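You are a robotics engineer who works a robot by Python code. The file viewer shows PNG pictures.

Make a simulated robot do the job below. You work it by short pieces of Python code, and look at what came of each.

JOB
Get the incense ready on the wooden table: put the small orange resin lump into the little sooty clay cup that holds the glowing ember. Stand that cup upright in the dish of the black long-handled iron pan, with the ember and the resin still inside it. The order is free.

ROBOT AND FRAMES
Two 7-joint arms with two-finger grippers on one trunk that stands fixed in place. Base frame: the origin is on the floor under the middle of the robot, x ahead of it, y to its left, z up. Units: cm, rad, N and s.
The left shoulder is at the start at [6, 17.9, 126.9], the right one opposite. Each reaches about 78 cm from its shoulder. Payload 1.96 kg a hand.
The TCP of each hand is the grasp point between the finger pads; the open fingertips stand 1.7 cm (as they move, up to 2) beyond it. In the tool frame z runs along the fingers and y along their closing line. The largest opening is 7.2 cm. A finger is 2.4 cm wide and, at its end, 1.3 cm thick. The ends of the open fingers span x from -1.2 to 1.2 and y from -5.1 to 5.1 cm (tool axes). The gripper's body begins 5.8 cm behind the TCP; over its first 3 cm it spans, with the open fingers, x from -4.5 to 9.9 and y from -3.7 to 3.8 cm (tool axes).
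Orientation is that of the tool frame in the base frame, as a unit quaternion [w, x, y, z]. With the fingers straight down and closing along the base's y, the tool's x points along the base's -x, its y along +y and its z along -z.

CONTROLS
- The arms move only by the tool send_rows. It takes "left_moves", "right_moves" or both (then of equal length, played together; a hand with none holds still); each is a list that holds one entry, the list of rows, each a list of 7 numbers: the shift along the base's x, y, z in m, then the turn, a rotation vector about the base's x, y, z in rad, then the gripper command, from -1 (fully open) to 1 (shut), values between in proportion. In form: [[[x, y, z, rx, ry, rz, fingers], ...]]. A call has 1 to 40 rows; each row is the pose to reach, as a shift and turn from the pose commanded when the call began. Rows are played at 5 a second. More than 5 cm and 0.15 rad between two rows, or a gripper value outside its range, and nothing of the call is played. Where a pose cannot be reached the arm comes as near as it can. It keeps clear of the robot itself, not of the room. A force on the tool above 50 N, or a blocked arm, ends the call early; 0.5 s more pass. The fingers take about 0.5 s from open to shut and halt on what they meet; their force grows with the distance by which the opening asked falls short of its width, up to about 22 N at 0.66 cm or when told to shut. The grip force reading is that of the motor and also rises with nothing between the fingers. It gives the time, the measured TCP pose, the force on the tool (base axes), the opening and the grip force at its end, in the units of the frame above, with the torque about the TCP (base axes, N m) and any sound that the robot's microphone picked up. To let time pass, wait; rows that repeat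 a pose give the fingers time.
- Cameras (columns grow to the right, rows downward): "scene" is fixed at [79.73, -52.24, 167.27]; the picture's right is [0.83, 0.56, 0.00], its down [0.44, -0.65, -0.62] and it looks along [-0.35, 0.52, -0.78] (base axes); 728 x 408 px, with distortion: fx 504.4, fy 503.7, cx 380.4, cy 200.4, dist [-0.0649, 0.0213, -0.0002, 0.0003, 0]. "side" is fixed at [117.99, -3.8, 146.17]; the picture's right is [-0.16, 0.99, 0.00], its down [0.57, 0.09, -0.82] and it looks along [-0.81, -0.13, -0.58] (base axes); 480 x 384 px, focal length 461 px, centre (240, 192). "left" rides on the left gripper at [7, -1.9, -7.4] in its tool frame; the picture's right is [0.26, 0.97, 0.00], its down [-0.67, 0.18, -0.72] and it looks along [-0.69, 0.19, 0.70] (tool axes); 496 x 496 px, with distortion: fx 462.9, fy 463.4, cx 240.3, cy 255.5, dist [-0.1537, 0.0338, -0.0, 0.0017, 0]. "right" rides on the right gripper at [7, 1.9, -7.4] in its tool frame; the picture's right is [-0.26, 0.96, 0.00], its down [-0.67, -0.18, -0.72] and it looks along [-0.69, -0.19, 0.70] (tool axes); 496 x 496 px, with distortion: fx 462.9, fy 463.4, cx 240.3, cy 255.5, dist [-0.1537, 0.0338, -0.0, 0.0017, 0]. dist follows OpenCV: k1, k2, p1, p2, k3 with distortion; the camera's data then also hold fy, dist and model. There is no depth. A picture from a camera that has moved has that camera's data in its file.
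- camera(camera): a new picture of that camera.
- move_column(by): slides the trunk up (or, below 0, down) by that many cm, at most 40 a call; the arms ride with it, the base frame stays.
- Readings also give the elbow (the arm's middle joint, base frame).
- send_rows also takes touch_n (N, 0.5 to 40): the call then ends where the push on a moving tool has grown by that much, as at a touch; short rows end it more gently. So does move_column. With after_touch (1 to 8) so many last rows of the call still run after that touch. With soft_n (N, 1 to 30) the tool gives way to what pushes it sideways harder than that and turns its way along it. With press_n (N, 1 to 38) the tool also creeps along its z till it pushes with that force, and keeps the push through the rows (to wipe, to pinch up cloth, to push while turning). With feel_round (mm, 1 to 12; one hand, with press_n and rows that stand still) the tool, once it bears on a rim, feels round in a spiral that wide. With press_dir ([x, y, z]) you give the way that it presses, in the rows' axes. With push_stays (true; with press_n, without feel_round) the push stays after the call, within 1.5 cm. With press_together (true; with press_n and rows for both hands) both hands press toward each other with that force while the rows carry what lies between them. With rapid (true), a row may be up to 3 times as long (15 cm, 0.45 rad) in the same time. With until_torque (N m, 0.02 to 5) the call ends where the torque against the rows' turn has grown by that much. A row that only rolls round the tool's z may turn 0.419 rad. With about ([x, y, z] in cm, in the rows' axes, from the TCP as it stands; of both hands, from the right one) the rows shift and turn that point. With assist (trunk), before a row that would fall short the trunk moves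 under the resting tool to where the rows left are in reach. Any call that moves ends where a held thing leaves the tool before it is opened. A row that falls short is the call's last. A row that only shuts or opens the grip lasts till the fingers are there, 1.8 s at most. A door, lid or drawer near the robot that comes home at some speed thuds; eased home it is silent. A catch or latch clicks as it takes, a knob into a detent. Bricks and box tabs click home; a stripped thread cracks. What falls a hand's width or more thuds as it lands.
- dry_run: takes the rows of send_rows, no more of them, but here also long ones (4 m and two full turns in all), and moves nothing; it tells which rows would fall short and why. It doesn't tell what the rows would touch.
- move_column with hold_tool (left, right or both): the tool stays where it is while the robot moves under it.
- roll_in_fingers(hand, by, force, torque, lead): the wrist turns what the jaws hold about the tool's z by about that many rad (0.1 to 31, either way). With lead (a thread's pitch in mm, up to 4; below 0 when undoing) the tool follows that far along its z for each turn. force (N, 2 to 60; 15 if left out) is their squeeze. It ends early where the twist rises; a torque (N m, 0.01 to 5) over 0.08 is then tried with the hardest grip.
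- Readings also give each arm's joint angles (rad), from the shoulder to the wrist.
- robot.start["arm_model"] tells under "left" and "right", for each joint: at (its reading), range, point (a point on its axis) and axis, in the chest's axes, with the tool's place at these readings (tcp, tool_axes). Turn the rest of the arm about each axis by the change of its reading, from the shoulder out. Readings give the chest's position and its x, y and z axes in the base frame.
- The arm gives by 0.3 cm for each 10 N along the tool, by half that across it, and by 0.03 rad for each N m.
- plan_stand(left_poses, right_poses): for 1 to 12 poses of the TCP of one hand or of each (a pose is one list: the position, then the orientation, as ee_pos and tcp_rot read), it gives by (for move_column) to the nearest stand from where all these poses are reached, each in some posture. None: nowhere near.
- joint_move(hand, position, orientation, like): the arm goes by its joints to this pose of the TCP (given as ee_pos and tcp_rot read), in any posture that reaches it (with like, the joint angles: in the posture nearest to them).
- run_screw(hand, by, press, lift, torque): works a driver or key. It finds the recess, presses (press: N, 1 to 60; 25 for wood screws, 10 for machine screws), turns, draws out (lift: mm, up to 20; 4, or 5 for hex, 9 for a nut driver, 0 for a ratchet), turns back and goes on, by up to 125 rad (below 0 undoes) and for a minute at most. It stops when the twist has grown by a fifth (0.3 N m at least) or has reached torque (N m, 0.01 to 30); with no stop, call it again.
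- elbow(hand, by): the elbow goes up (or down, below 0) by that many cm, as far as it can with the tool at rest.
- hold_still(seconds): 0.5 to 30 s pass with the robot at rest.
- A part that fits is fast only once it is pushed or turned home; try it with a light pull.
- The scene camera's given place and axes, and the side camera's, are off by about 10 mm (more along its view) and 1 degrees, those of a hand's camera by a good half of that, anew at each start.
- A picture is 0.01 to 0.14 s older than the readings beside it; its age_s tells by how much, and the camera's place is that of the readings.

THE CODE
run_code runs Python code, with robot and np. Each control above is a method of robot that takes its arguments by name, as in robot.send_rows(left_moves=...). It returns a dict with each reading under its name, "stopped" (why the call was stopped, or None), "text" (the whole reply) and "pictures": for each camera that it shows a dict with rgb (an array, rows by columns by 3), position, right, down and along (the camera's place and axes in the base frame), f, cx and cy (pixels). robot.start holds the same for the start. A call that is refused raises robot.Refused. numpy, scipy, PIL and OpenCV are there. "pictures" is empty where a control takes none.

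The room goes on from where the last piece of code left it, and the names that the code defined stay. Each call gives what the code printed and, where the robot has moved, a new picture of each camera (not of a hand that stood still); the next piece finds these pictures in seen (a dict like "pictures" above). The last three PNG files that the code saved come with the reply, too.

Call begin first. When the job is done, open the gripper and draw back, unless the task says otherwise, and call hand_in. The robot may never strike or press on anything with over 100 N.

Request:
begin()

```text
The code runs in /workdir/runs/start0.
time_s: 0.0
left_ee_pos: [40.03, 3.7, 118.44]
left_tcp_rot: [-0.001, -0.001, 1.0, 0.0]
left_force: [-0.6, 0.2, -1.0]
left_ft_torque: [0.01, 0.01, -0.05]
left_grip_width: 7.24
left_finger_force: 0.1
left_joint angles: [-0.332, 0.215, 0.066, 1.97, -0.017, 0.956, 0.407]
left_elbow: [14.65, 14.56, 152.37]
right_ee_pos: [40.07, -24.91, 117.31]
right_tcp_rot: [0.0, 0.0, 1.0, 0.001]
right_force: [0.2, -0.7, -0.8]
right_ft_torque: [-0.01, 0.01, -0.02]
right_grip_width: 7.2
right_finger_force: 0.2
right_joint angles: [0.145, 0.166, -0.059, 2.075, 0.014, 0.901, -0.213]
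right_elbow: [13.73, -19.12, 152.67]
trunk travel left (down, up): [-81.4, 17.6]
chest position: [0.13, 0.04, 126.84]
chest axes: [[1.0, -0.0002, -0.0015], [0.0002, 1.0, 0.0005], [0.0015, -0.0005, 1.0]]
at 0 s; pictures: scene, right, left, side
```

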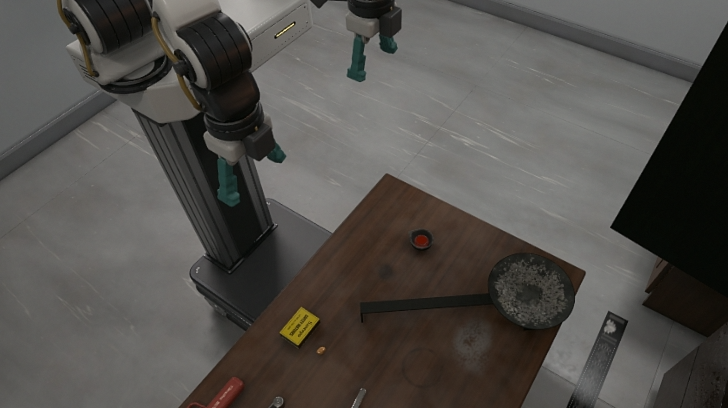

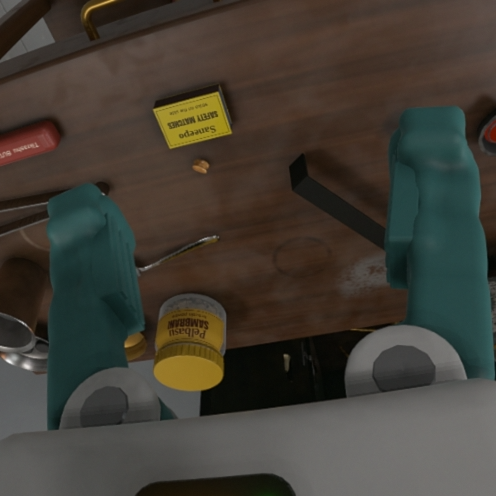

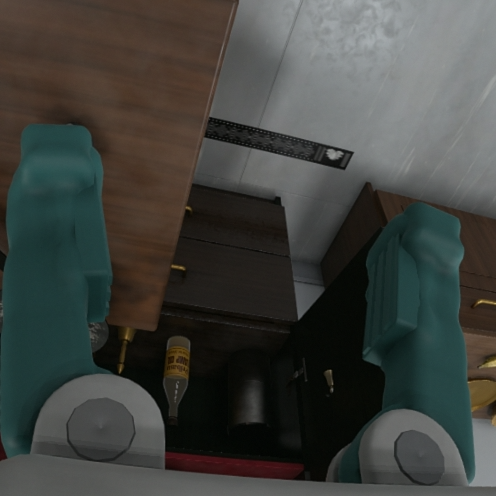

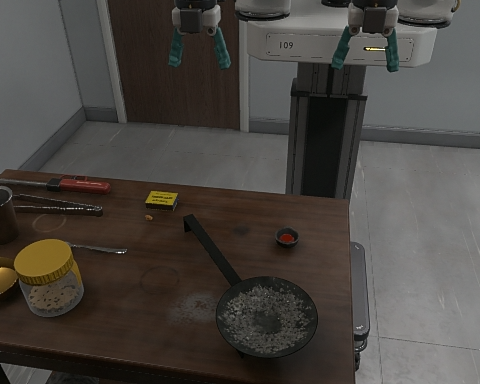

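```python
import cv2, numpy as np
from PIL import Image
from scipy.spatial.transform import Rotation as Rot
print(robot.start.keys())
for k,v in robot.start['pictures'].items():
    print(k,{a:(b if a!='rgb' else b.shape) for a,b in v.items()})
print(robot.start['arm_model'])
def up(pic,name,box=None,s=3):
    im=pic['rgb']
    if box: im=im[box[1]:box[3],box[0]:box[2]]
    im=cv2.resize(im,None,fx=s,fy=s,interpolation=cv2.INTER_CUBIC)
    Image.fromarray(im).save(name)
P=robot.start['pictures']
up(P['scene'],'a.png',(170,160,620,408),3)
up(P['side'],'b.png',(0,150,380,384),4)
up(P['right'],'c.png',None,2)
```

```text
dict_keys(['stopped', 'text', 'time_s', 'left_ee_pos', 'left_tcp_rot', 'left_force', 'left_ft_torque', 'left_grip_width', 'left_finger_force', 'left_joint angles', 'left_elbow', 'right_ee_pos', 'right_tcp_rot', 'right_force', 'right_ft_torque', 'right_grip_width', 'right_finger_force', 'right_joint angles', 'right_elbow', 'trunk travel left (down, up)', 'chest position', 'chest axes', 'pictures', 'arm_model'])
scene {'position': array([ 79.73, -52.24, 167.27]), 'right': array([0.8282, 0.5605, 0.    ]), 'down': array([ 0.4375, -0.6465, -0.625 ]), 'along': array([-0.3503,  0.5176, -0.7806]), 'f': 504.4, 'cx': 380.4, 'cy': 200.4, 'fy': 503.7, 'dist': array([-0.0649,  0.0213, -0.0002,  0.0003,  0.    ]), 'model': 'radial', 'age_s': 0.126, 'rgb': (408, 728, 3)}
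right {'position': array([ 33.15, -23.03, 124.64]), 'right': array([ 2.622e-01,  9.650e-01, -1.000e-04]), 'down': array([ 0.6751, -0.1834,  0.7146]), 'along': array([ 0.6895, -0.1875, -0.6995]), 'f': 462.9, 'cx': 240.3, 'cy': 255.5, 'fy': 463.4, 'dist': array([-0.1537,  0.0338, -0.    ,  0.0017,  0.    ]), 'model': 'radial', 'age_s': 0.121, 'rgb': (496, 496, 3)}
left {'position': array([ 33.15,   1.83, 125.75]), 'right': array([-0.2638,  0.9646,  0.002 ]), 'down': array([0.6741, 0.1829, 0.7156]), 'along': array([ 0.69  ,  0.1902, -0.6984]), 'f': 462.9, 'cx': 240.3, 'cy': 255.5, 'fy': 463.4, 'dist': array([-0.1537,  0.0338, -0.    ,  0.0017,  0.    ]), 'model': 'radial', 'age_s': 0.122, 'rgb': (496, 496, 3)}
side {'position': array([117.99,  -3.8 , 146.17]), 'right': array([-0.1635,  0.9865,  0.    ]), 'down': array([ 0.5696,  0.0944, -0.8165]), 'along': array([-0.8055, -0.1335, -0.5774]), 'f': 460.6, 'cx': 240.0, 'cy': 192.0, 'age_s': 0.121, 'rgb': (384, 480, 3)}
{'left': {'at': [-0.33161, 0.21485, 0.06615, 1.97117, -0.01745, 0.95574, 0.40614], 'range': [[-2.25147, 2.25147], [-0.31416, 2.70526], [-2.56563, 2.56563], [0.03491, 2.56563], [-2.86234, 2.86234], [-2.00713, 0.95993], [-3.00197, 3.00197]], 'point': [[5.83, 17.91, -9.96], [5.82, 17.92, 0.04], [7.44, 17.36, 7.95], [14.33, 14.75, 25.69], [23.71, 10.78, 22.75], [39.7, 3.9, 10.5], [39.71, 3.89, 3.5]], 'axis': [[-0.0015, 0.0005, 1.0], [0.3256, 0.9455, 0.0], [-0.2002, 0.0689, -0.9773], [0.386, 0.9224, -0.014], [-0.7513, 0.3232, 0.5755], [0.3953, 0.9186, 0.0003], [-0.0018, 0.0005, 1.0]], 'slides': [False, False, False, False, False, False, False], 'tcp': [39.74, 3.89, -8.3], 'tool_axes': [[-1.0, 0.0002, -0.0018], [0.0002, 1.0, -0.0005], [0.0018, -0.0005, -1.0]]}, 'right': {'at': [0.14573, 0.16616, -0.05986, 2.07537, 0.01326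, 0.89972, -0.21276], 'range': [[-2.25147, 2.25147], [-0.31416, 2.70526], [-2.56563, 2.56563], [0.03491, 2.56563], [-2.86234, 2.86234], [-2.00713, 0.95993], [-3.00197, 3.00197]], 'point': [[5.83, -17.8, -9.94], [5.82, -17.79, 0.06], [7.13, -17.98, 8.05], [13.53, -19.12, 26.12], [23.32, -21.19, 22.62], [39.64, -24.72, 9.41], [39.66, -24.72, 2.41]], 'axis': [[0.0015, -0.0005, -1.0], [0.1452, 0.9894, -0.0003], [0.1622, -0.0235, 0.9865], [0.2034, 0.9791, -0.0101], [0.7668, -0.1657, -0.6202], [0.2115, 0.9774, 0.0004], [0.0021, -0.0001, -1.0]], 'slides': [False, False, False, False, False, False, False], 'tcp': [39.68, -24.72, -9.39], 'tool_axes': [[-1.0, 0.0003, -0.0021], [0.0003, 1.0, -0.0001], [0.0021, -0.0001, -1.0]]}}
at 0 s; pictures: a.png, b.png, c.png
```

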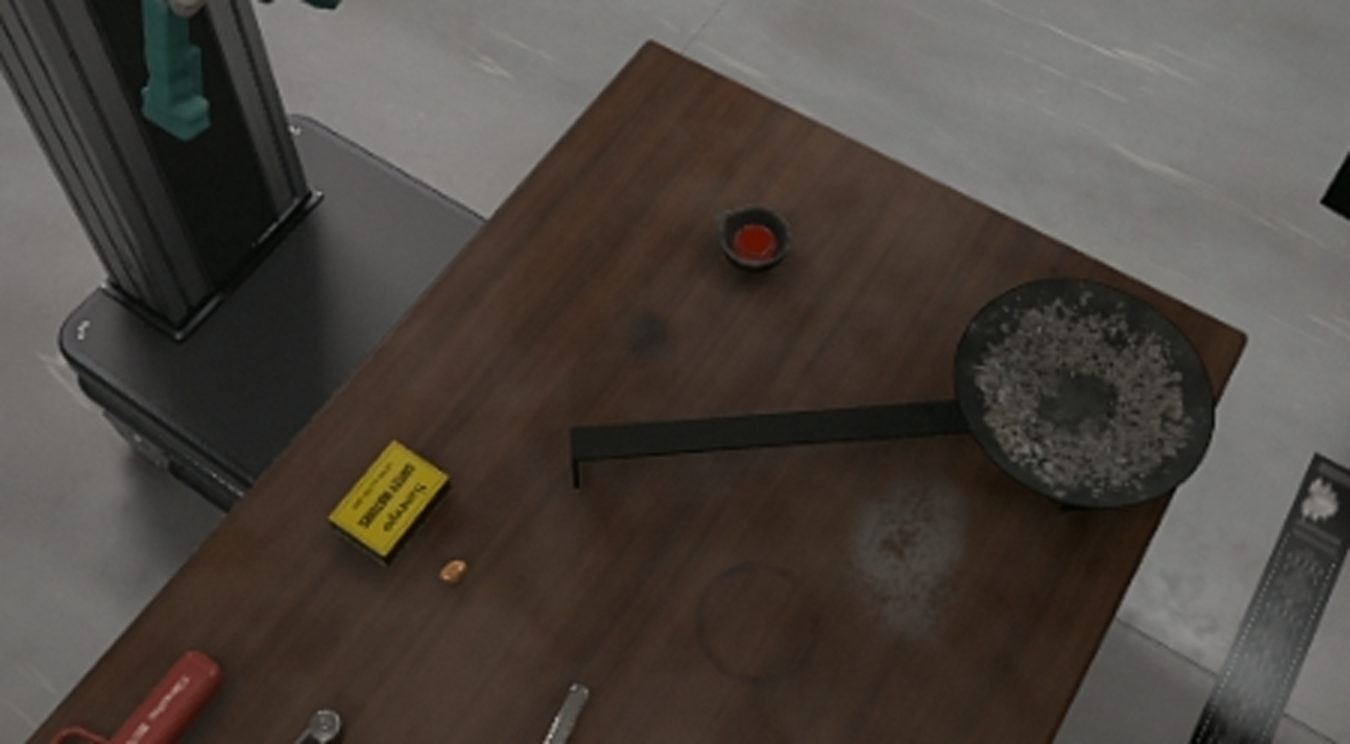

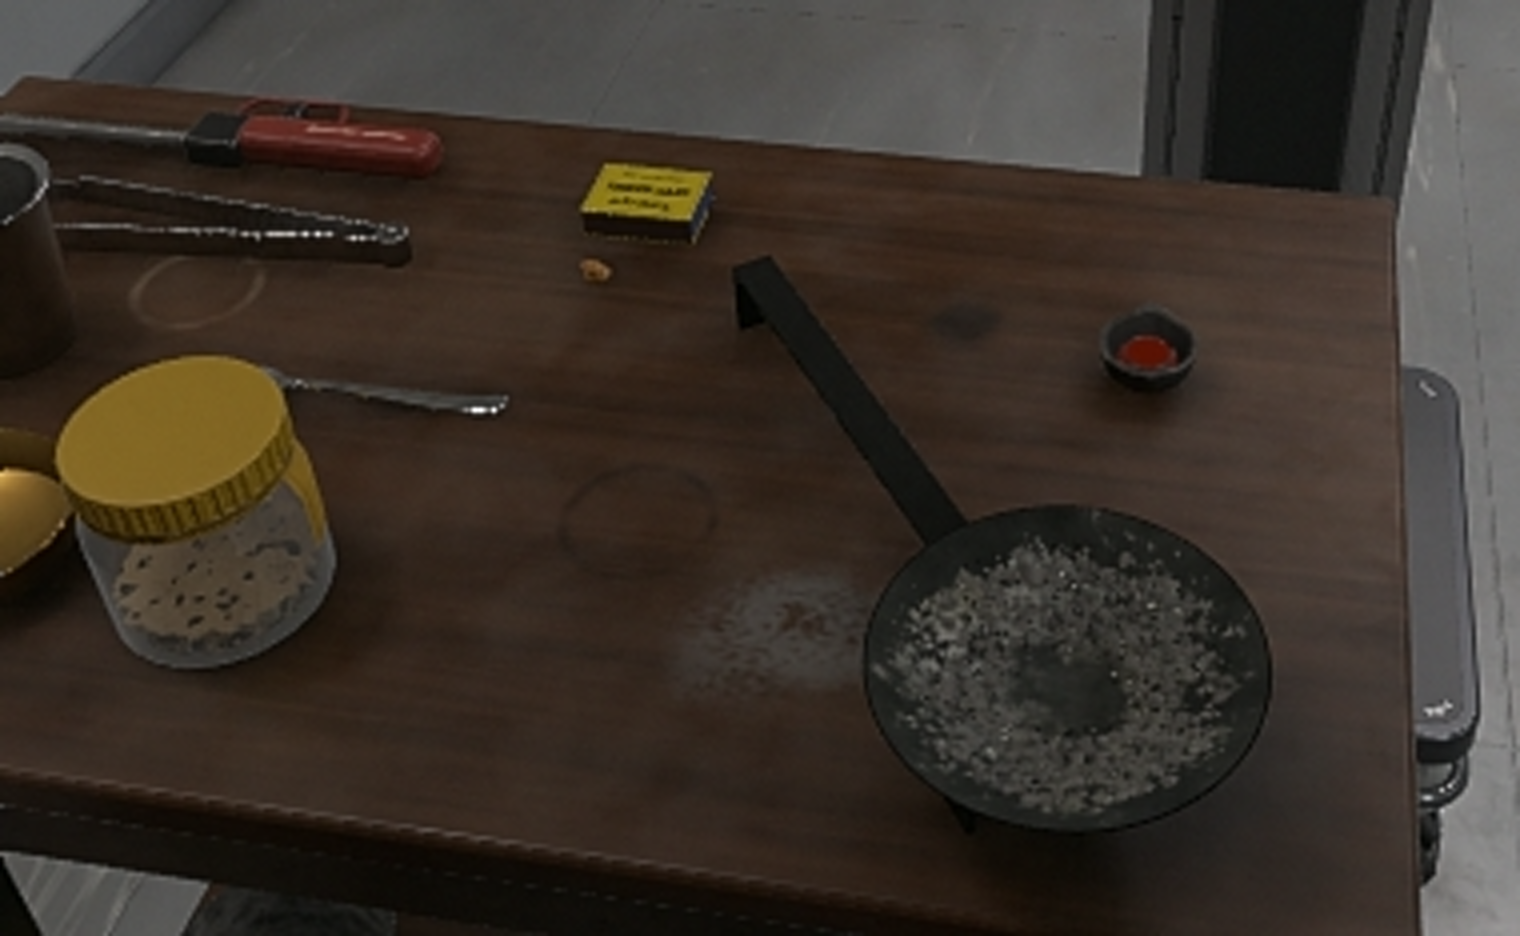

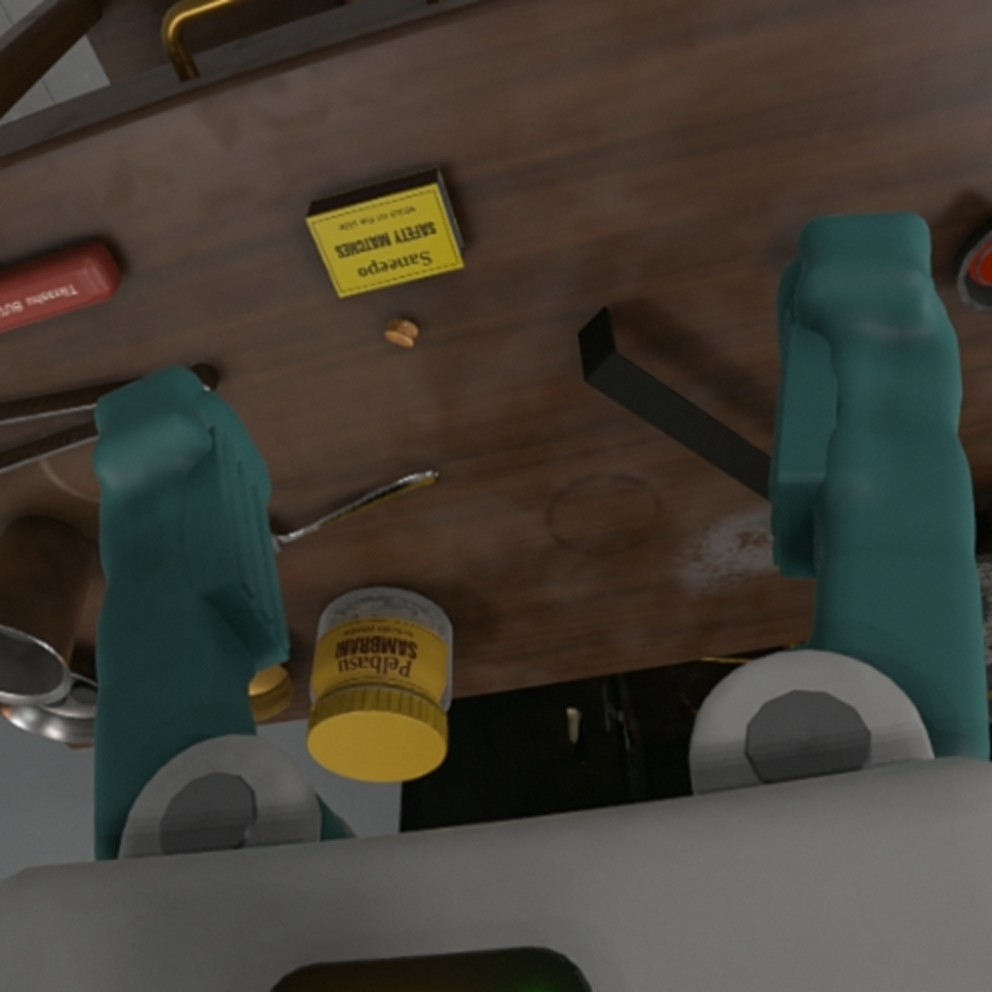

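```python
def Kd(p):
    K=np.array([[p['f'],0,p['cx']],[0,p.get('fy',p['f']),p['cy']],[0,0,1.]])
    return K,np.array(p.get('dist',np.zeros(5)),float)
def Rc(p): return np.stack([p['right'],p['down'],p['along']],1)
def ray(p,uv):
    K,d=Kd(p)
    n=cv2.undistortPointsIter(np.array([[uv]],float),K,d,None,None,(3,50,1e-9))[0,0]
    v=Rc(p)@np.array([n[0],n[1],1]); return np.array(p['position'],float),v/np.linalg.norm(v)
def proj(p,X):
    K,d=Kd(p); X=np.atleast_2d(np.array(X,float))
    Xc=(X-p['position'])@Rc(p)
    return cv2.projectPoints(Xc,np.zeros(3),np.zeros(3),K,d)[0][:,0]
def onz(p,uv,z):
    o,v=ray(p,uv); return o+v*(z-o[2])/v[2]
def tri(obs):
    A=np.zeros((3,3));b=np.zeros(3);rs=[]
    for p,uv in obs:
        o,v=ray(p,uv);M=np.eye(3)-np.outer(v,v);A+=M;b+=M@o;rs.append((o,M))
    X=np.linalg.solve(A,b)
    return X.round(2),[round(float(np.linalg.norm(M@(X-o))),2) for o,M in rs]
np.set_printoptions(suppress=True,precision=3)
sc=lambda x,y:(170+(x+.5)/3-.5,160+(y+.5)/3-.5)
sd=lambda x,y:((x+.5)/4-.5,150+(y+.5)/4-.5)
rr=lambda x,y:((x+.5)/2-.5,(y+.5)/2-.5)
print('resin',tri([(P['scene'],sc(453,571)),(P['side'],sd(596,270)),(P['right'],rr(402,332))]))
print('ember',tri([(P['scene'],sc(753,242)),(P['side'],sd(1147,353))]))
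print('cuprim',tri([(P['scene'],sc(755,237)),(P['side'],sd(1148,342))]))
print('panrim',tri([(P['scene'],sc(1085,393)),(P['side'],sd(1068,665))]))
print('panc',tri([(P['scene'],sc(1078,405)),(P['side'],sd(1068,688))]))
print('ring',tri([(P['scene'],sc(756,622)),(P['side'],sd(638,520)),(P['right'],rr(604,514))]))
print('spot',tri([(P['scene'],sc(648,335)),(P['side'],sd(965,322))]))
print('corner',tri([(P['scene'],sc(650,40)),(P['side'],sd(1394,200))]))
print('handle',tri([(P['scene'],sc(572,445)),(P['side'],sd(752,262)),(P['right'],rr(601,365))]))
print('tongs',tri([(P['scene'],sc(325,722)),(P['side'],sd(395,235))]))
```

```text
resin (array([ 54.26, -32.05,  92.05]), [0.7, 0.59, 0.3])
ember (array([57.13, -6.13, 93.25]), [0.54, 0.54])
cuprim (array([57.23, -6.15, 93.93]), [0.57, 0.57])
panrim (array([77.79, -7.2 , 97.28]), [0.41, 0.41])
panc (array([77.71, -7.2 , 95.97]), [0.46, 0.46])
ring (array([ 68.53, -25.56,  91.18]), [0.72, 0.57, 0.52])
spot (array([ 55.2 , -14.44,  92.28]), [0.52, 0.52])
corner (array([42.58,  4.81, 92.13]), [0.67, 0.67])
handle (array([ 56.07, -23.93,  94.92]), [0.72, 0.67, 0.44])
tongs (array([ 54.69, -41.69,  93.5 ]), [0.52, 0.52])
at 0 s; pictures: none, as the robot has not moved
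```

```python
AM=robot.start['arm_model']
CH0=np.array(robot.start['chest position']); CA=np.array(robot.start['chest axes'])
def fk(hand,q,chest=None,full=False):
    m=AM[hand]; R=np.eye(3); t=np.zeros(3); pts=[]
    for i in range(7):
        a=np.array(m['axis'][i]);a=a/np.linalg.norm(a);p=np.array(m['point'][i])
        pts.append(R@p+t)
        Ri=Rot.from_rotvec(a*(q[i]-m['at'][i])).as_matrix()
        t=t+R@(p-Ri@p); R=R@Ri
    c=CH0 if chest is None else np.array(chest)
    pos=c+CA.T@(R@np.array(m['tcp'])+t); Rt=CA.T@R@np.array(m['tool_axes']).T
    if full: return pos,Rt,[c+CA.T@p for p in pts]
    return pos,Rt
print(fk('right',robot.start['right_joint angles']))
for q4 in [0.035,0.1,0.2,0.3,0.4,0.5,0.7]:
    q=list(AM['right']['at']);q[3]=q4
    p,R,pts=fk('right',q,full=True)
    print(q4,np.linalg.norm(pts[5]-pts[1]),np.linalg.norm(p-pts[5]))
def q2R(q): return Rot.from_quat([q[1],q[2],q[3],q[0]]).as_matrix()
def R2q(R):
    q=Rot.from_matrix(R).as_quat(); return [float(q[3]),float(q[0]),float(q[1]),float(q[2])]
Rdown=np.diag([-1.,1,-1])
def Rz(a): return Rot.from_euler('z',a,degrees=True).as_matrix()
def Ry(a): return Rot.from_euler('y',a,degrees=True).as_matrix()
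def Rx(a): return Rot.from_euler('x',a,degrees=True).as_matrix()
def ori(az,tilt,roll=0):
    # fingers lean toward azimuth az by tilt from straight down; roll about tool z
    return Rz(az)@Ry(-tilt)@Rdown@Rz(roll)
print(ori(0,50,180))
for tilt in [30,40,45,50,55,60]:
  for roll in [0,180]:
    try:
        r=robot.plan_stand(right_poses=[[77.7,-7.2,96.5]+R2q(ori(8,tilt,roll))])
        print(tilt,roll,r['text'])
    except robot.Refused as e: print(tilt,roll,e)
```

```text
(array([ 39.795, -24.616, 117.393]), array([[-1.   , -0.001,  0.   ],
       [-0.001,  1.   ,  0.001],
       [-0.   ,  0.001, -1.   ]]))
0.035 58.41298371818951 18.800066340365927
0.1 58.57352203587771 18.800066308876776
0.2 58.700318667963145 18.800066253234235
0.3 58.681180180189614 18.800066190658896
0.4 58.51615517709899 18.80006612343636
0.5 58.20566281284444 18.80006605405073
0.7 57.15179943867587 18.800065919132702
[[ 0.643  0.     0.766]
 [ 0.    -1.     0.   ]
 [ 0.766  0.    -0.643]]
30 0 by: None
30 180 by: None
40 0 by: None
40 180 by: None
45 0 by: None
45 180 by: None
50 0 by: None
50 180 by: None
55 0 by: None
55 180 by: None
60 0 by: None
60 180 by: None
at 0 s; pictures: scene, side
```

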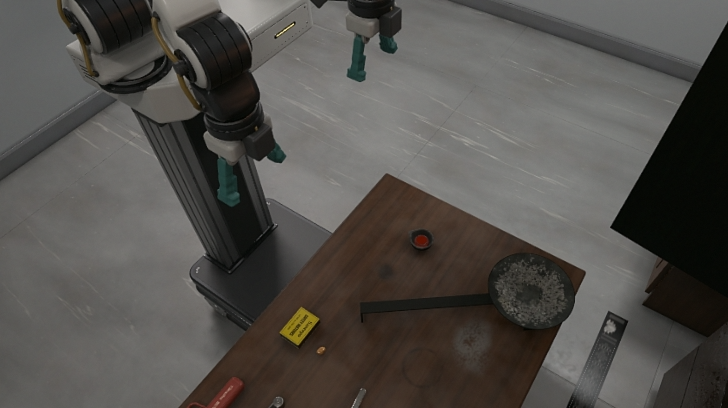

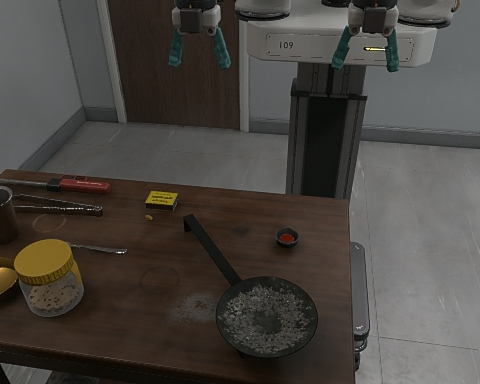

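```python
import time
t0=time.time()
for tilt in [0,20,30,40,50,60,70,80,90]:
  for roll in [0,180]:
    out=[]
    for x in [60,64,68,70,72,74,76,77.7]:
        try:
            r=robot.plan_stand(right_poses=[[x,-7.2,96.5]+R2q(ori(8,tilt,roll))])
            out.append((x,r['text'].replace('by: ','')))
        except robot.Refused as e: out.append((x,str(e)))
    print(tilt,roll,out)
print(time.time()-t0)
```

```text
0 0 [(60, '-10.0'), (64, 'None'), (68, 'None'), (70, 'None'), (72, 'None'), (74, 'None'), (76, 'None'), (77.7, 'None')]
0 180 [(60, '-10.0'), (64, 'None'), (68, 'None'), (70, 'None'), (72, 'None'), (74, 'None'), (76, 'None'), (77.7, 'None')]
20 0 [(60, '-10.0'), (64, '-10.0'), (68, 'None'), (70, 'None'), (72, 'None'), (74, 'None'), (76, 'None'), (77.7, 'None')]
20 180 [(60, '-10.0'), (64, '-10.0'), (68, 'None'), (70, 'None'), (72, 'None'), (74, 'None'), (76, 'None'), (77.7, 'None')]
30 0 [(60, '-10.0'), (64, '-10.0'), (68, '-10.0'), (70, '-10.0'), (72, 'None'), (74, 'None'), (76, 'None'), (77.7, 'None')]
30 180 [(60, '-10.0'), (64, '-10.0'), (68, '-10.0'), (70, '-10.0'), (72, 'None'), (74, 'None'), (76, 'None'), (77.7, 'None')]
40 0 [(60, '0.0'), (64, '-10.0'), (68, '-10.0'), (70, '-10.0'), (72, '-10.0'), (74, 'None'), (76, 'None'), (77.7, 'None')]
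40 180 [(60, '0.0'), (64, '-10.0'), (68, '-10.0'), (70, '-10.0'), (72, '-10.0'), (74, 'None'), (76, 'None'), (77.7, 'None')]
50 0 [(60, '0.0'), (64, '-10.0'), (68, '-20.0'), (70, '-20.0'), (72, '-20.0'), (74, '-20.0'), (76, 'None'), (77.7, 'None')]
50 180 [(60, '0.0'), (64, '-10.0'), (68, '-20.0'), (70, '-20.0'), (72, '-20.0'), (74, '-20.0'), (76, 'None'), (77.7, 'None')]
60 0 [(60, '0.0'), (64, '-10.0'), (68, '-20.0'), (70, '-20.0'), (72, '-20.0'), (74, '-20.0'), (76, '-20.0'), (77.7, 'None')]
60 180 [(60, '0.0'), (64, '-10.0'), (68, '-20.0'), (70, '-20.0'), (72, '-20.0'), (74, '-20.0'), (76, '-20.0'), (77.7, 'None')]
70 0 [(60, '0.0'), (64, '-10.0'), (68, '-10.0'), (70, '-20.0'), (72, '-20.0'), (74, '-20.0'), (76, '-20.0'), (77.7, '-20.0')]
70 180 [(60, '0.0'), (64, '-10.0'), (68, '-10.0'), (70, '-20.0'), (72, '-20.0'), (74, '-20.0'), (76, '-20.0'), (77.7, '-20.0')]
80 0 [(60, '0.0'), (64, '-10.0'), (68, '-20.0'), (70, '-20.0'), (72, '-20.0'), (74, '-20.0'), (76, '-20.0'), (77.7, '-20.0')]
80 180 [(60, '0.0'), (64, '-10.0'), (68, '-20.0'), (70, '-20.0'), (72, '-20.0'), (74, '-20.0'), (76, '-20.0'), (77.7, '-20.0')]
90 0 [(60, '0.0'), (64, '-10.0'), (68, '-20.0'), (70, '-20.0'), (72, '-30.0'), (74, '-30.0'), (76, '-30.0'), (77.7, '-30.0')]
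90 180 [(60, '0.0'), (64, '-10.0'), (68, '-20.0'), (70, '-20.0'), (72, '-30.0'), (74, '-30.0'), (76, '-30.0'), (77.7, '-30.0')]
17.760188817977905
at 0 s; pictures: scene, side
```

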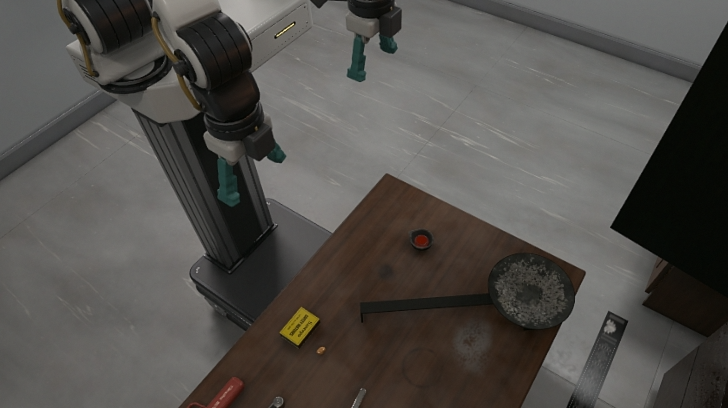

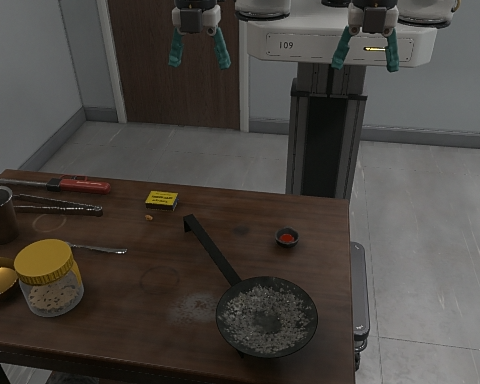

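```python
from scipy.spatial.transform import Slerp
S=dict(robot.start)
G={'left':-1.,'right':-1.}
def upd(r):
    for k,v in r.items():
        if k not in('pictures',): S[k]=v
    return r
def pose(h): return np.array(S[h+'_ee_pos'],float),q2R(S[h+'_tcp_rot'])
def st(h):
    print(h,'pos',S[h+'_ee_pos'],'rot',S[h+'_tcp_rot'],'F',S[h+'_force'],'T',S[h+'_ft_torque'],'w',S[h+'_grip_width'],'gf',S[h+'_finger_force'],'q',S[h+'_joint angles'],'elb',S[h+'_elbow'],'chest',S.get('chest position'),'stopped',S['stopped'])
def mkrows(h,p,R=None,step=2.5,astep=0.1,g=None,ease=True):
    p0,R0=pose(h); p=np.array(p,float)
    if R is None: R=R0
    rv=Rot.from_matrix(R@R0.T).as_rotvec(); d=p-p0
    n=max(1,int(np.ceil(max(np.linalg.norm(d)/step,np.linalg.norm(rv)/astep))))
    if ease and n>2:
        n=int(np.ceil(n*1.25))+1
        w=np.minimum(1,np.minimum(np.arange(1,n+1),np.arange(n,0,-1))/3.); s=np.cumsum(w)/w.sum()
    else: s=np.arange(1,n+1)/n
    gg=G[h] if g is None else g
    return [list(map(float,np.r_[d*a/100,rv*a,gg])) for a in s]
def go(h,p,R=None,step=2.5,astep=0.1,g=None,quiet=False,dry=False,hold=0,**kw):
    rows=mkrows(h,p,R,step,astep,g)
    rows+= [rows[-1]]*hold
    if len(rows)>40:
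        assert not dry or True
        if dry: rows=rows[::int(np.ceil(len(rows)/39))]+[rows[-1]]
        else:
            p0,R0=pose(h); R1=R0 if R is None else R
            Rm=Rot.from_rotvec(Rot.from_matrix(R1@R0.T).as_rotvec()/2).as_matrix()@R0
            r=go(h,(p0+np.array(p))/2,Rm,step,astep,g,True,**kw)
            if r['stopped']: st(h); return r
            return go(h,p,R1,step,astep,g,quiet,hold=hold,**kw)
    if dry:
        r=robot.dry_run(**{h+'_moves':[rows]}); print(r['text']); return r
    if g is not None: G[h]=g
    r=upd(robot.send_rows(**{h+'_moves':[rows]},**kw))
    if not quiet: st(h)
    if r['stopped'] or 'short' in r['text'] or 'sound' in r['text'] or 'heard' in r['text']: print(r['text'])
    return r
def grip(h,g,n=3):
    G[h]=g
    r=upd(robot.send_rows(**{h+'_moves':[[[0,0,0,0,0,0,g]]*n]})); st(h); return r
def wid(w): return float(np.clip(1-2*w/7.2,-1,1))
def cam(c): return robot.camera(camera=c)['pictures'][c]
r=go('left',[38,24,120],Rdown)
print(r['text'])
r=upd(robot.move_column(by=-12)); print(r['text'])
go('right',[48,-32,103],Rdown)
```

```text
left pos [37.96, 24.14, 119.78] rot [0.003, 0.0, 1.0, 0.0] F [0.6, -0.6, -0.3] T [0.0, 0.02, 0.02] w 7.24 gf 0.0 q [0.012, 0.047, -0.185, 2.131, 0.009, 0.958, -0.202] elb [10.67, 18.39, 153.71] chest [0.12, 0.09, 126.84] stopped None
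time_s: 3.2
left_ee_pos: [37.96, 24.14, 119.78]
left_tcp_rot: [0.003, 0.0, 1.0, 0.0]
left_force: [0.6, -0.6, -0.3]
left_ft_torque: [0.0, 0.02, 0.02]
left_grip_width: 7.24
left_finger_force: 0.0
left_joint angles: [0.012, 0.047, -0.185, 2.131, 0.009, 0.958, -0.202]
left_elbow: [10.67, 18.39, 153.71]
right_ee_pos: [40.06, -24.89, 117.33]
right_tcp_rot: [-0.001, 0.0, 1.0, 0.001]
right_force: [-0.1, -0.7, -0.8]
right_ft_torque: [-0.02, 0.01, 0.03]
right_grip_width: 7.2
right_finger_force: 0.1
right_joint angles: [0.147, 0.168, -0.061, 2.073, 0.014, 0.901, -0.215]
right_elbow: [13.73, -19.12, 152.67]
left joints allow a turn about the tool's z of: [2.793, -3.142]
trunk travel left (down, up): [-81.4, 17.6]
chest position: [0.12, 0.09, 126.84]
chest axes: [[1.0, 0.0, -0.0014], [0.0, 1.0, 0.0], [0.0014, 0.0, 1.0]]
time_s: 5.3
left_ee_pos: [37.94, 24.27, 107.74]
left_tcp_rot: [0.003, 0.0, 1.0, 0.0]
left_force: [0.7, 0.1, -0.5]
left_ft_torque: [0.01, -0.01, 0.0]
left_grip_width: 7.24
left_finger_force: 0.0
left_joint angles: [0.098, 0.045, -0.098, 2.135, 0.003, 0.956, -0.197]
left_elbow: [10.49, 18.67, 141.79]
right_ee_pos: [40.03, -24.83, 105.25]
right_tcp_rot: [-0.001, 0.0, 1.0, 0.001]
right_force: [0.6, 0.3, 0.9]
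right_ft_torque: [-0.03, 0.02, 0.02]
right_grip_width: 7.2
right_finger_force: 0.1
right_joint angles: [0.152, 0.169, -0.054, 2.075, 0.012, 0.899, -0.211]
right_elbow: [13.59, -18.98, 140.99]
trunk travel left (down, up): [-69.4, 29.6]
chest position: [0.25, -0.1, 114.9]
chest axes: [[1.0, 0.0, -0.0013], [0.0, 1.0, 0.0], [0.0013, 0.0, 1.0]]
right pos [47.92, -31.79, 103.1] rot [0.006, 0.0, 1.0, -0.002] F [-0.2, -0.8, 0.2] T [0.0, 0.01, 0.02] w 7.2 gf 0.0 q [0.29, 0.499, -0.04, 1.674, 0.023, 0.955, -0.339] elb [21.5, -22.65, 137.0] chest [0.2, -0.03, 114.77] stopped None
at 7 s; pictures: scene, right, left, side
```

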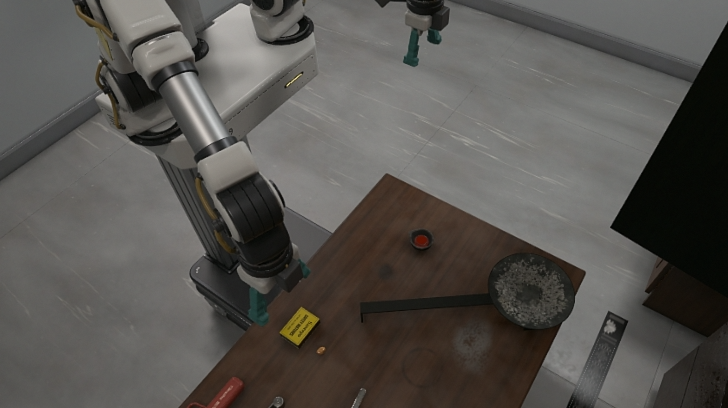

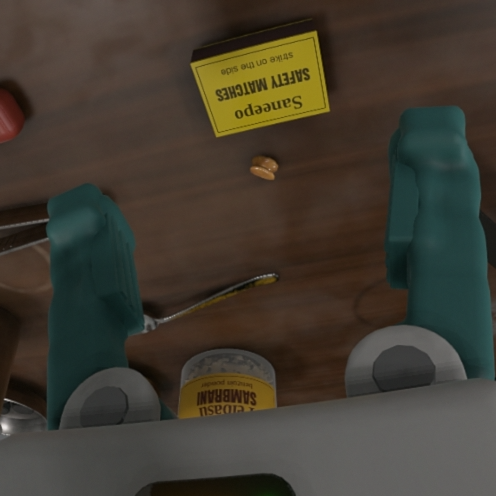

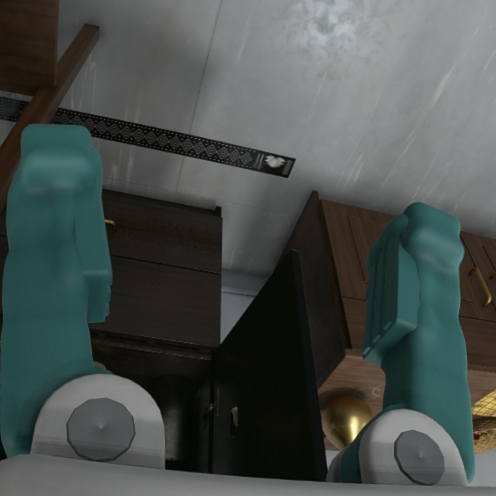

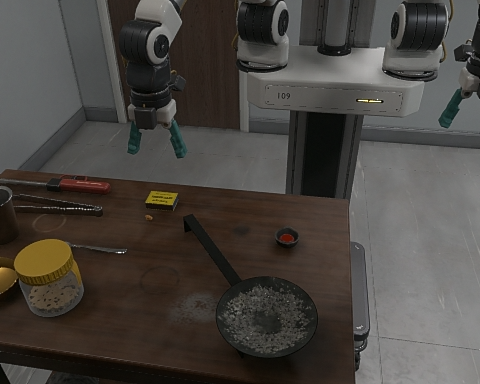

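```python
V={}
def snap(name,h='right'):
    p=cam(h); p['tcp']=pose(h); V[name]=p; return p
snap('r0')
go('right',[52,-32,98],Rdown); snap('r1')
go('right',[52,-30,100],ori(-40,0)); snap('r2')
go('right',[52,-33,100],ori(45,0)); snap('r3')
def mosaic(ims,name,s=1,cols=2):
    ims=[cv2.resize(i,None,fx=s,fy=s,interpolation=cv2.INTER_CUBIC) for i in ims]
    while len(ims)%cols: ims.append(np.zeros_like(ims[0]))
    Image.fromarray(np.vstack([np.hstack(ims[i:i+cols]) for i in range(0,len(ims),cols)])).save(name)
mosaic([V[k]['rgb'] for k in ['r0','r1','r2','r3']],'a.png',1.4)
```

```text
right pos [51.92, -31.93, 98.23] rot [0.0, 0.0, 1.0, -0.001] F [0.0, 0.2, 0.0] T [-0.01, -0.01, 0.03] w 7.2 gf 0.1 q [0.274, 0.724, -0.035, 1.478, 0.026, 0.937, -0.316] elb [25.81, -23.7, 133.09] chest [0.23, -0.05, 114.77] stopped None
right pos [52.01, -30.34, 99.77] rot [0.005, 0.302, 0.953, 0.0] F [0.5, 0.3, 0.2] T [0.0, 0.01, -0.02] w 7.2 gf 0.2 q [0.305, 0.677, 0.054, 1.497, -0.042, 0.958, 0.375] elb [24.67, -23.45, 133.71] chest [0.24, -0.05, 114.73] stopped None
time_s: 12.0
left_ee_pos: [37.97, 24.25, 107.7]
left_tcp_rot: [0.003, 0.0, 1.0, 0.0]
left_force: [0.2, -0.4, 0.1]
left_ft_torque: [-0.01, 0.01, 0.02]
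left_grip_width: 7.24
left_finger_force: 0.1
left_joint angles: [0.098, 0.04, -0.098, 2.135, 0.003, 0.96, -0.197]
left_elbow: [10.75, 18.47, 141.42]
right_ee_pos: [52.01, -30.34, 99.77]
right_tcp_rot: [0.005, 0.302, 0.953, 0.0]
right_force: [0.5, 0.3, 0.2]
right_ft_torque: [0.0, 0.01, -0.02]
right_grip_width: 7.2
right_finger_force: 0.2
right_joint angles: [0.305, 0.677, 0.054, 1.497, -0.042, 0.958, 0.375]
right_elbow: [24.67, -23.45, 133.71]
right hand out of reach, approached as far as the arm can: row 9 (row 9: joint 6 at its end (1 is at the shoulder); short by 0.2 cm and 0.052 rad)
right joints allow a turn about the tool's z of: [2.793, -3.491]
trunk travel left (down, up): [-69.4, 29.6]
chest position: [0.24, -0.05, 114.73]
chest axes: [[1.0, 0.0, -0.0019], [0.0, 1.0, 0.0002], [0.0019, -0.0002, 1.0]]
right pos [52.21, -31.02, 100.11] rot [0.008, 0.14, 0.99, 0.0] F [0.4, 0.6, -0.2] T [0.0, 0.01, 0.01] w 7.2 gf 0.0 q [0.333, 0.677, 0.073, 1.489, -0.051, 0.962, 0.033] elb [24.43, -23.9, 133.73] chest [0.23, -0.06, 114.72] stopped None
time_s: 13.4
left_ee_pos: [37.95, 24.23, 107.71]
left_tcp_rot: [0.003, 0.0, 1.0, 0.0]
left_force: [-0.4, 0.2, -0.2]
left_ft_torque: [-0.01, -0.04, 0.0]
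left_grip_width: 7.24
left_finger_force: 0.1
left_joint angles: [0.098, 0.04, -0.098, 2.135, 0.003, 0.96, -0.197]
left_elbow: [10.75, 18.47, 141.42]
right_ee_pos: [52.21, -31.02, 100.11]
right_tcp_rot: [0.008, 0.14, 0.99, 0.0]
right_force: [0.4, 0.6, -0.2]
right_ft_torque: [0.0, 0.01, 0.01]
right_grip_width: 7.2
right_finger_force: 0.0
right_joint angles: [0.333, 0.677, 0.073, 1.489, -0.051, 0.962, 0.033]
right_elbow: [24.43, -23.9, 133.73]
right hand out of reach, approached as far as the arm can: row 6 (row 6: joint 6 at its end (1 is at the shoulder); short by 0.2 cm and 0.087 rad)
right joints allow a turn about the tool's z of: [3.142, -3.142]
trunk travel left (down, up): [-69.4, 29.6]
chest position: [0.23, -0.06, 114.72]
chest axes: [[1.0, 0.0, -0.0018], [0.0, 1.0, 0.0004], [0.0018, -0.0004, 1.0]]
at 13 s; pictures: scene, right, side, a.png
```

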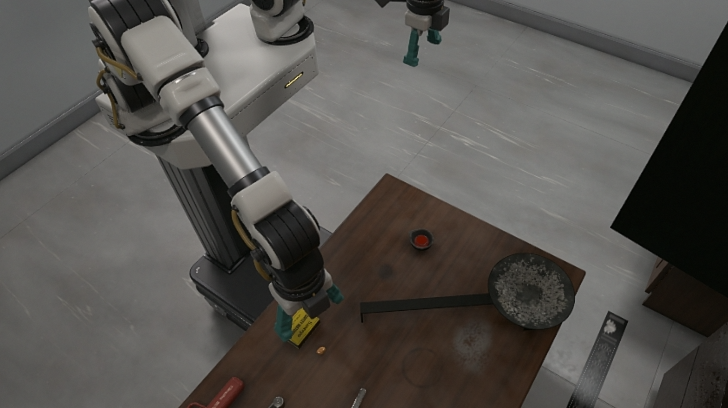

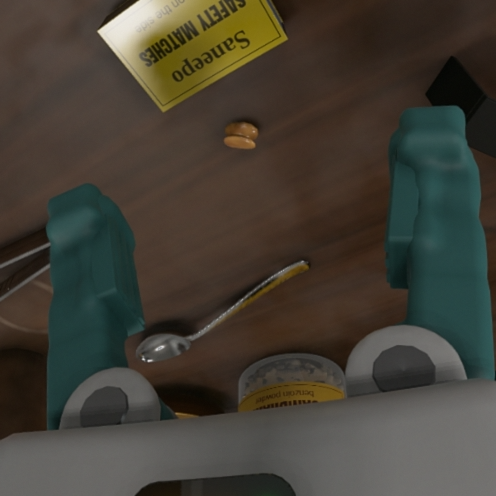

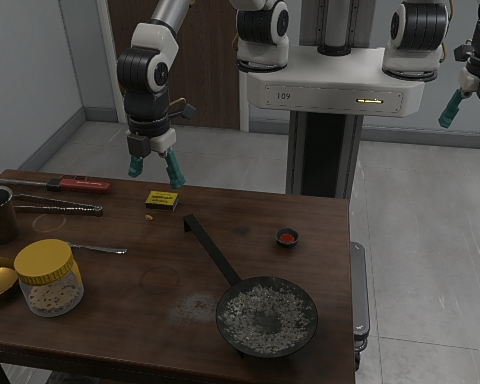

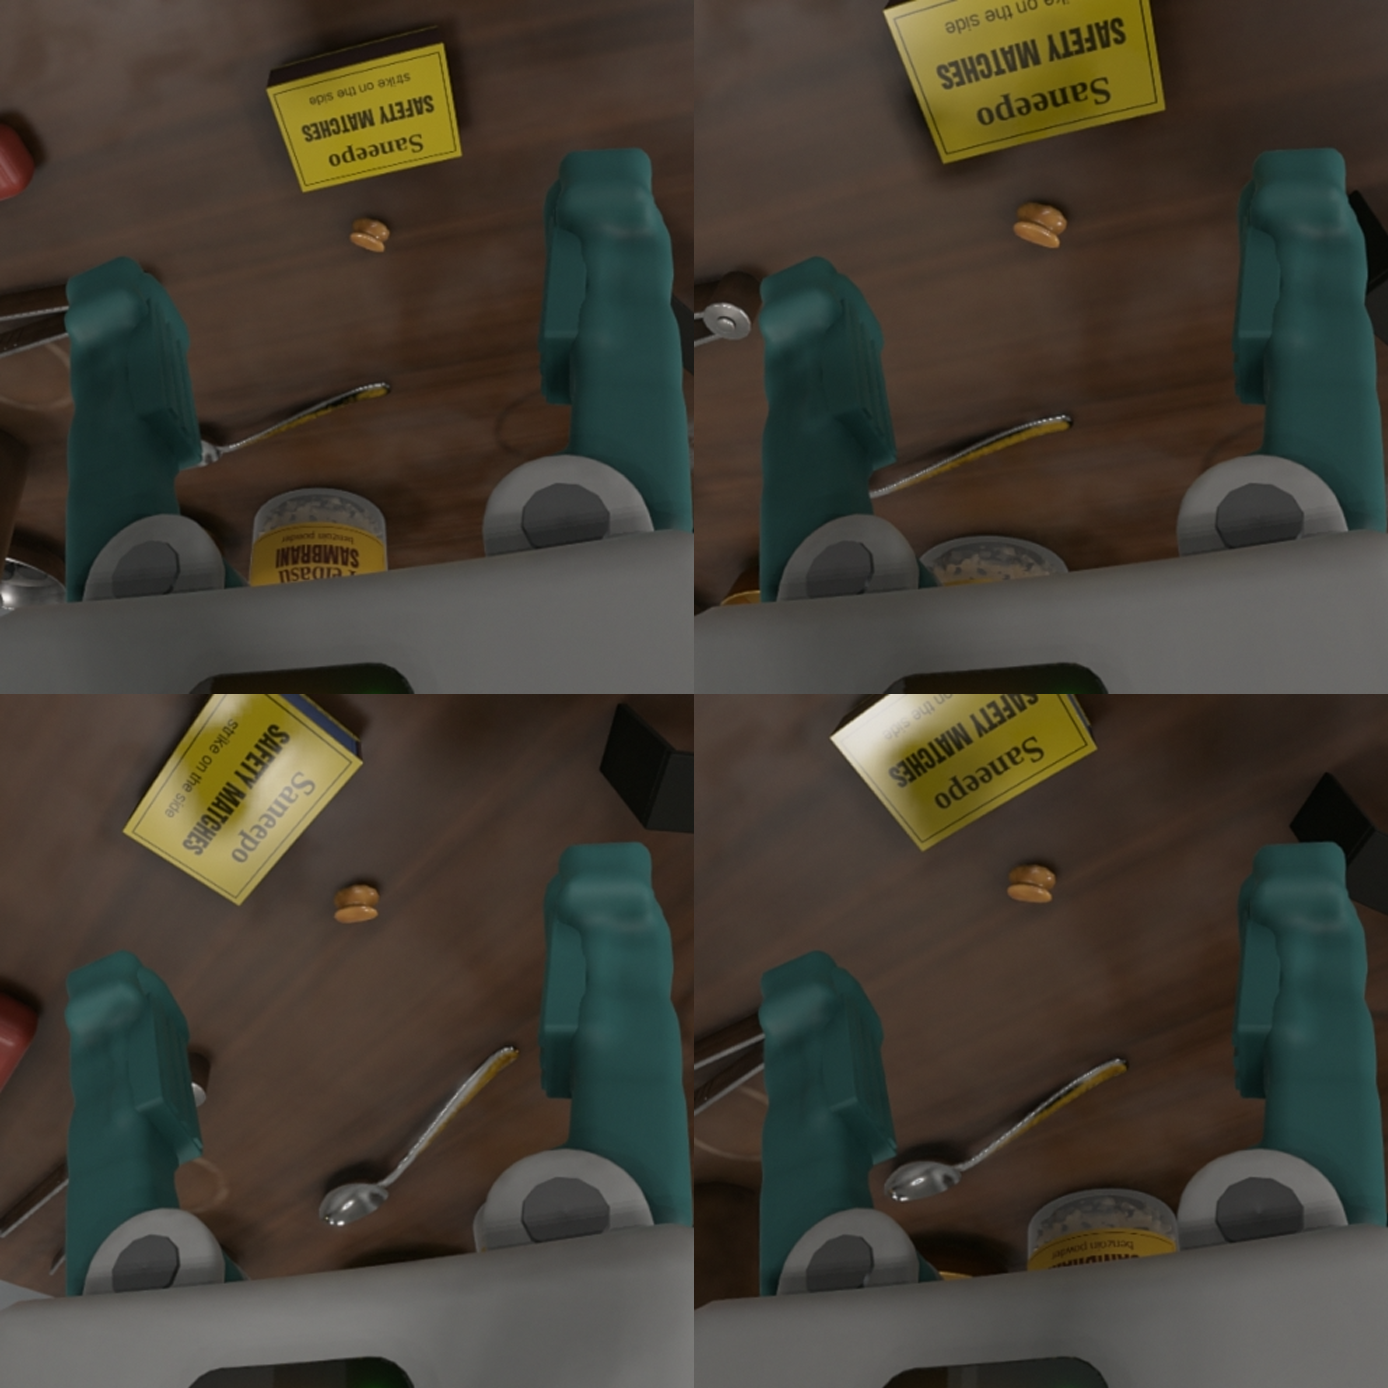

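```python
def lean(az,tilt,yaw):  # lean toward az, hand yawed by yaw
    return Rz(az)@Ry(-tilt)@Rz(-az)@Rz(yaw)@Rdown
go('right',[53,-33,100],lean(-15,10,50)); snap('r4')
go('right',[53,-22,104],lean(0,12,0)); snap('h0')
go('right',[54,-7,102],lean(10,12,0)); snap('c0')
go('right',[55,-8,100],lean(10,12,50)); snap('c1')
go('right',[55,-4,100],lean(10,12,-40)); snap('c2')
go('right',[50,-7,100],lean(10,25,5)); snap('c3')
mosaic([V[k]['rgb'] for k in ['r4','h0','c0','c1','c2','c3']],'a.png',1.2,3)
```

```text
right pos [52.86, -32.85, 99.95] rot [0.066, -0.422, 0.903, -0.056] F [0.2, -0.6, 0.2] T [0.06, 0.01, 0.0] w 7.2 gf 0.1 q [0.545, 0.648, 0.304, 1.588, -0.25, 0.766, -1.025] elb [22.89, -26.77, 134.35] chest [0.22, -0.06, 114.72] stopped None
right pos [53.03, -22.15, 104.11] rot [0.106, 0.003, 0.994, 0.002] F [-0.3, 0.1, -0.6] T [-0.04, 0.04, -0.02] w 7.2 gf 0.0 q [0.232, 0.473, 0.164, 1.702, -0.077, 0.763, -0.037] elb [20.95, -20.63, 137.05] chest [0.21, -0.02, 114.72] stopped None
right pos [53.98, -7.03, 102.0] rot [0.102, 0.0, 0.995, 0.016] F [0.1, -0.3, -1.0] T [-0.01, 0.01, 0.03] w 7.2 gf 0.1 q [-0.105, 0.576, 0.164, 1.611, -0.154, 0.756, 0.335] elb [23.53, -15.27, 135.75] chest [0.23, 0.02, 114.72] stopped None
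right pos [54.83, -7.98, 99.92] rot [0.102, -0.422, 0.9, -0.027] F [-1.0, 0.0, 0.2] T [0.02, -0.01, -0.01] w 7.2 gf 0.0 q [0.054, 0.658, 0.34, 1.583, -0.312, 0.737, -0.468] elb [24.94, -17.6, 134.29] chest [0.22, 0.02, 114.72] stopped None
right pos [55.23, -3.88, 99.98] rot [0.09, 0.342, 0.934, 0.052] F [-0.2, -0.2, 0.3] T [0.01, -0.01, -0.02] w 7.2 gf 0.0 q [-0.272, 0.67, 0.017, 1.515, -0.049, 0.747, 1.018] elb [24.84, -12.67, 133.83] chest [0.16, 0.07, 114.71] stopped None
right pos [49.91, -7.03, 100.09] rot [0.215, -0.044, 0.975, 0.029] F [-0.6, -0.6, 0.0] T [-0.01, -0.02, -0.03] w 7.2 gf 0.1 q [-0.133, 0.405, 0.136, 2.012, -0.281, 0.298, 0.407] elb [19.65, -15.7, 138.35] chest [0.12, 0.05, 114.71] stopped None
at 33 s; pictures: scene, right, side, a.png
```

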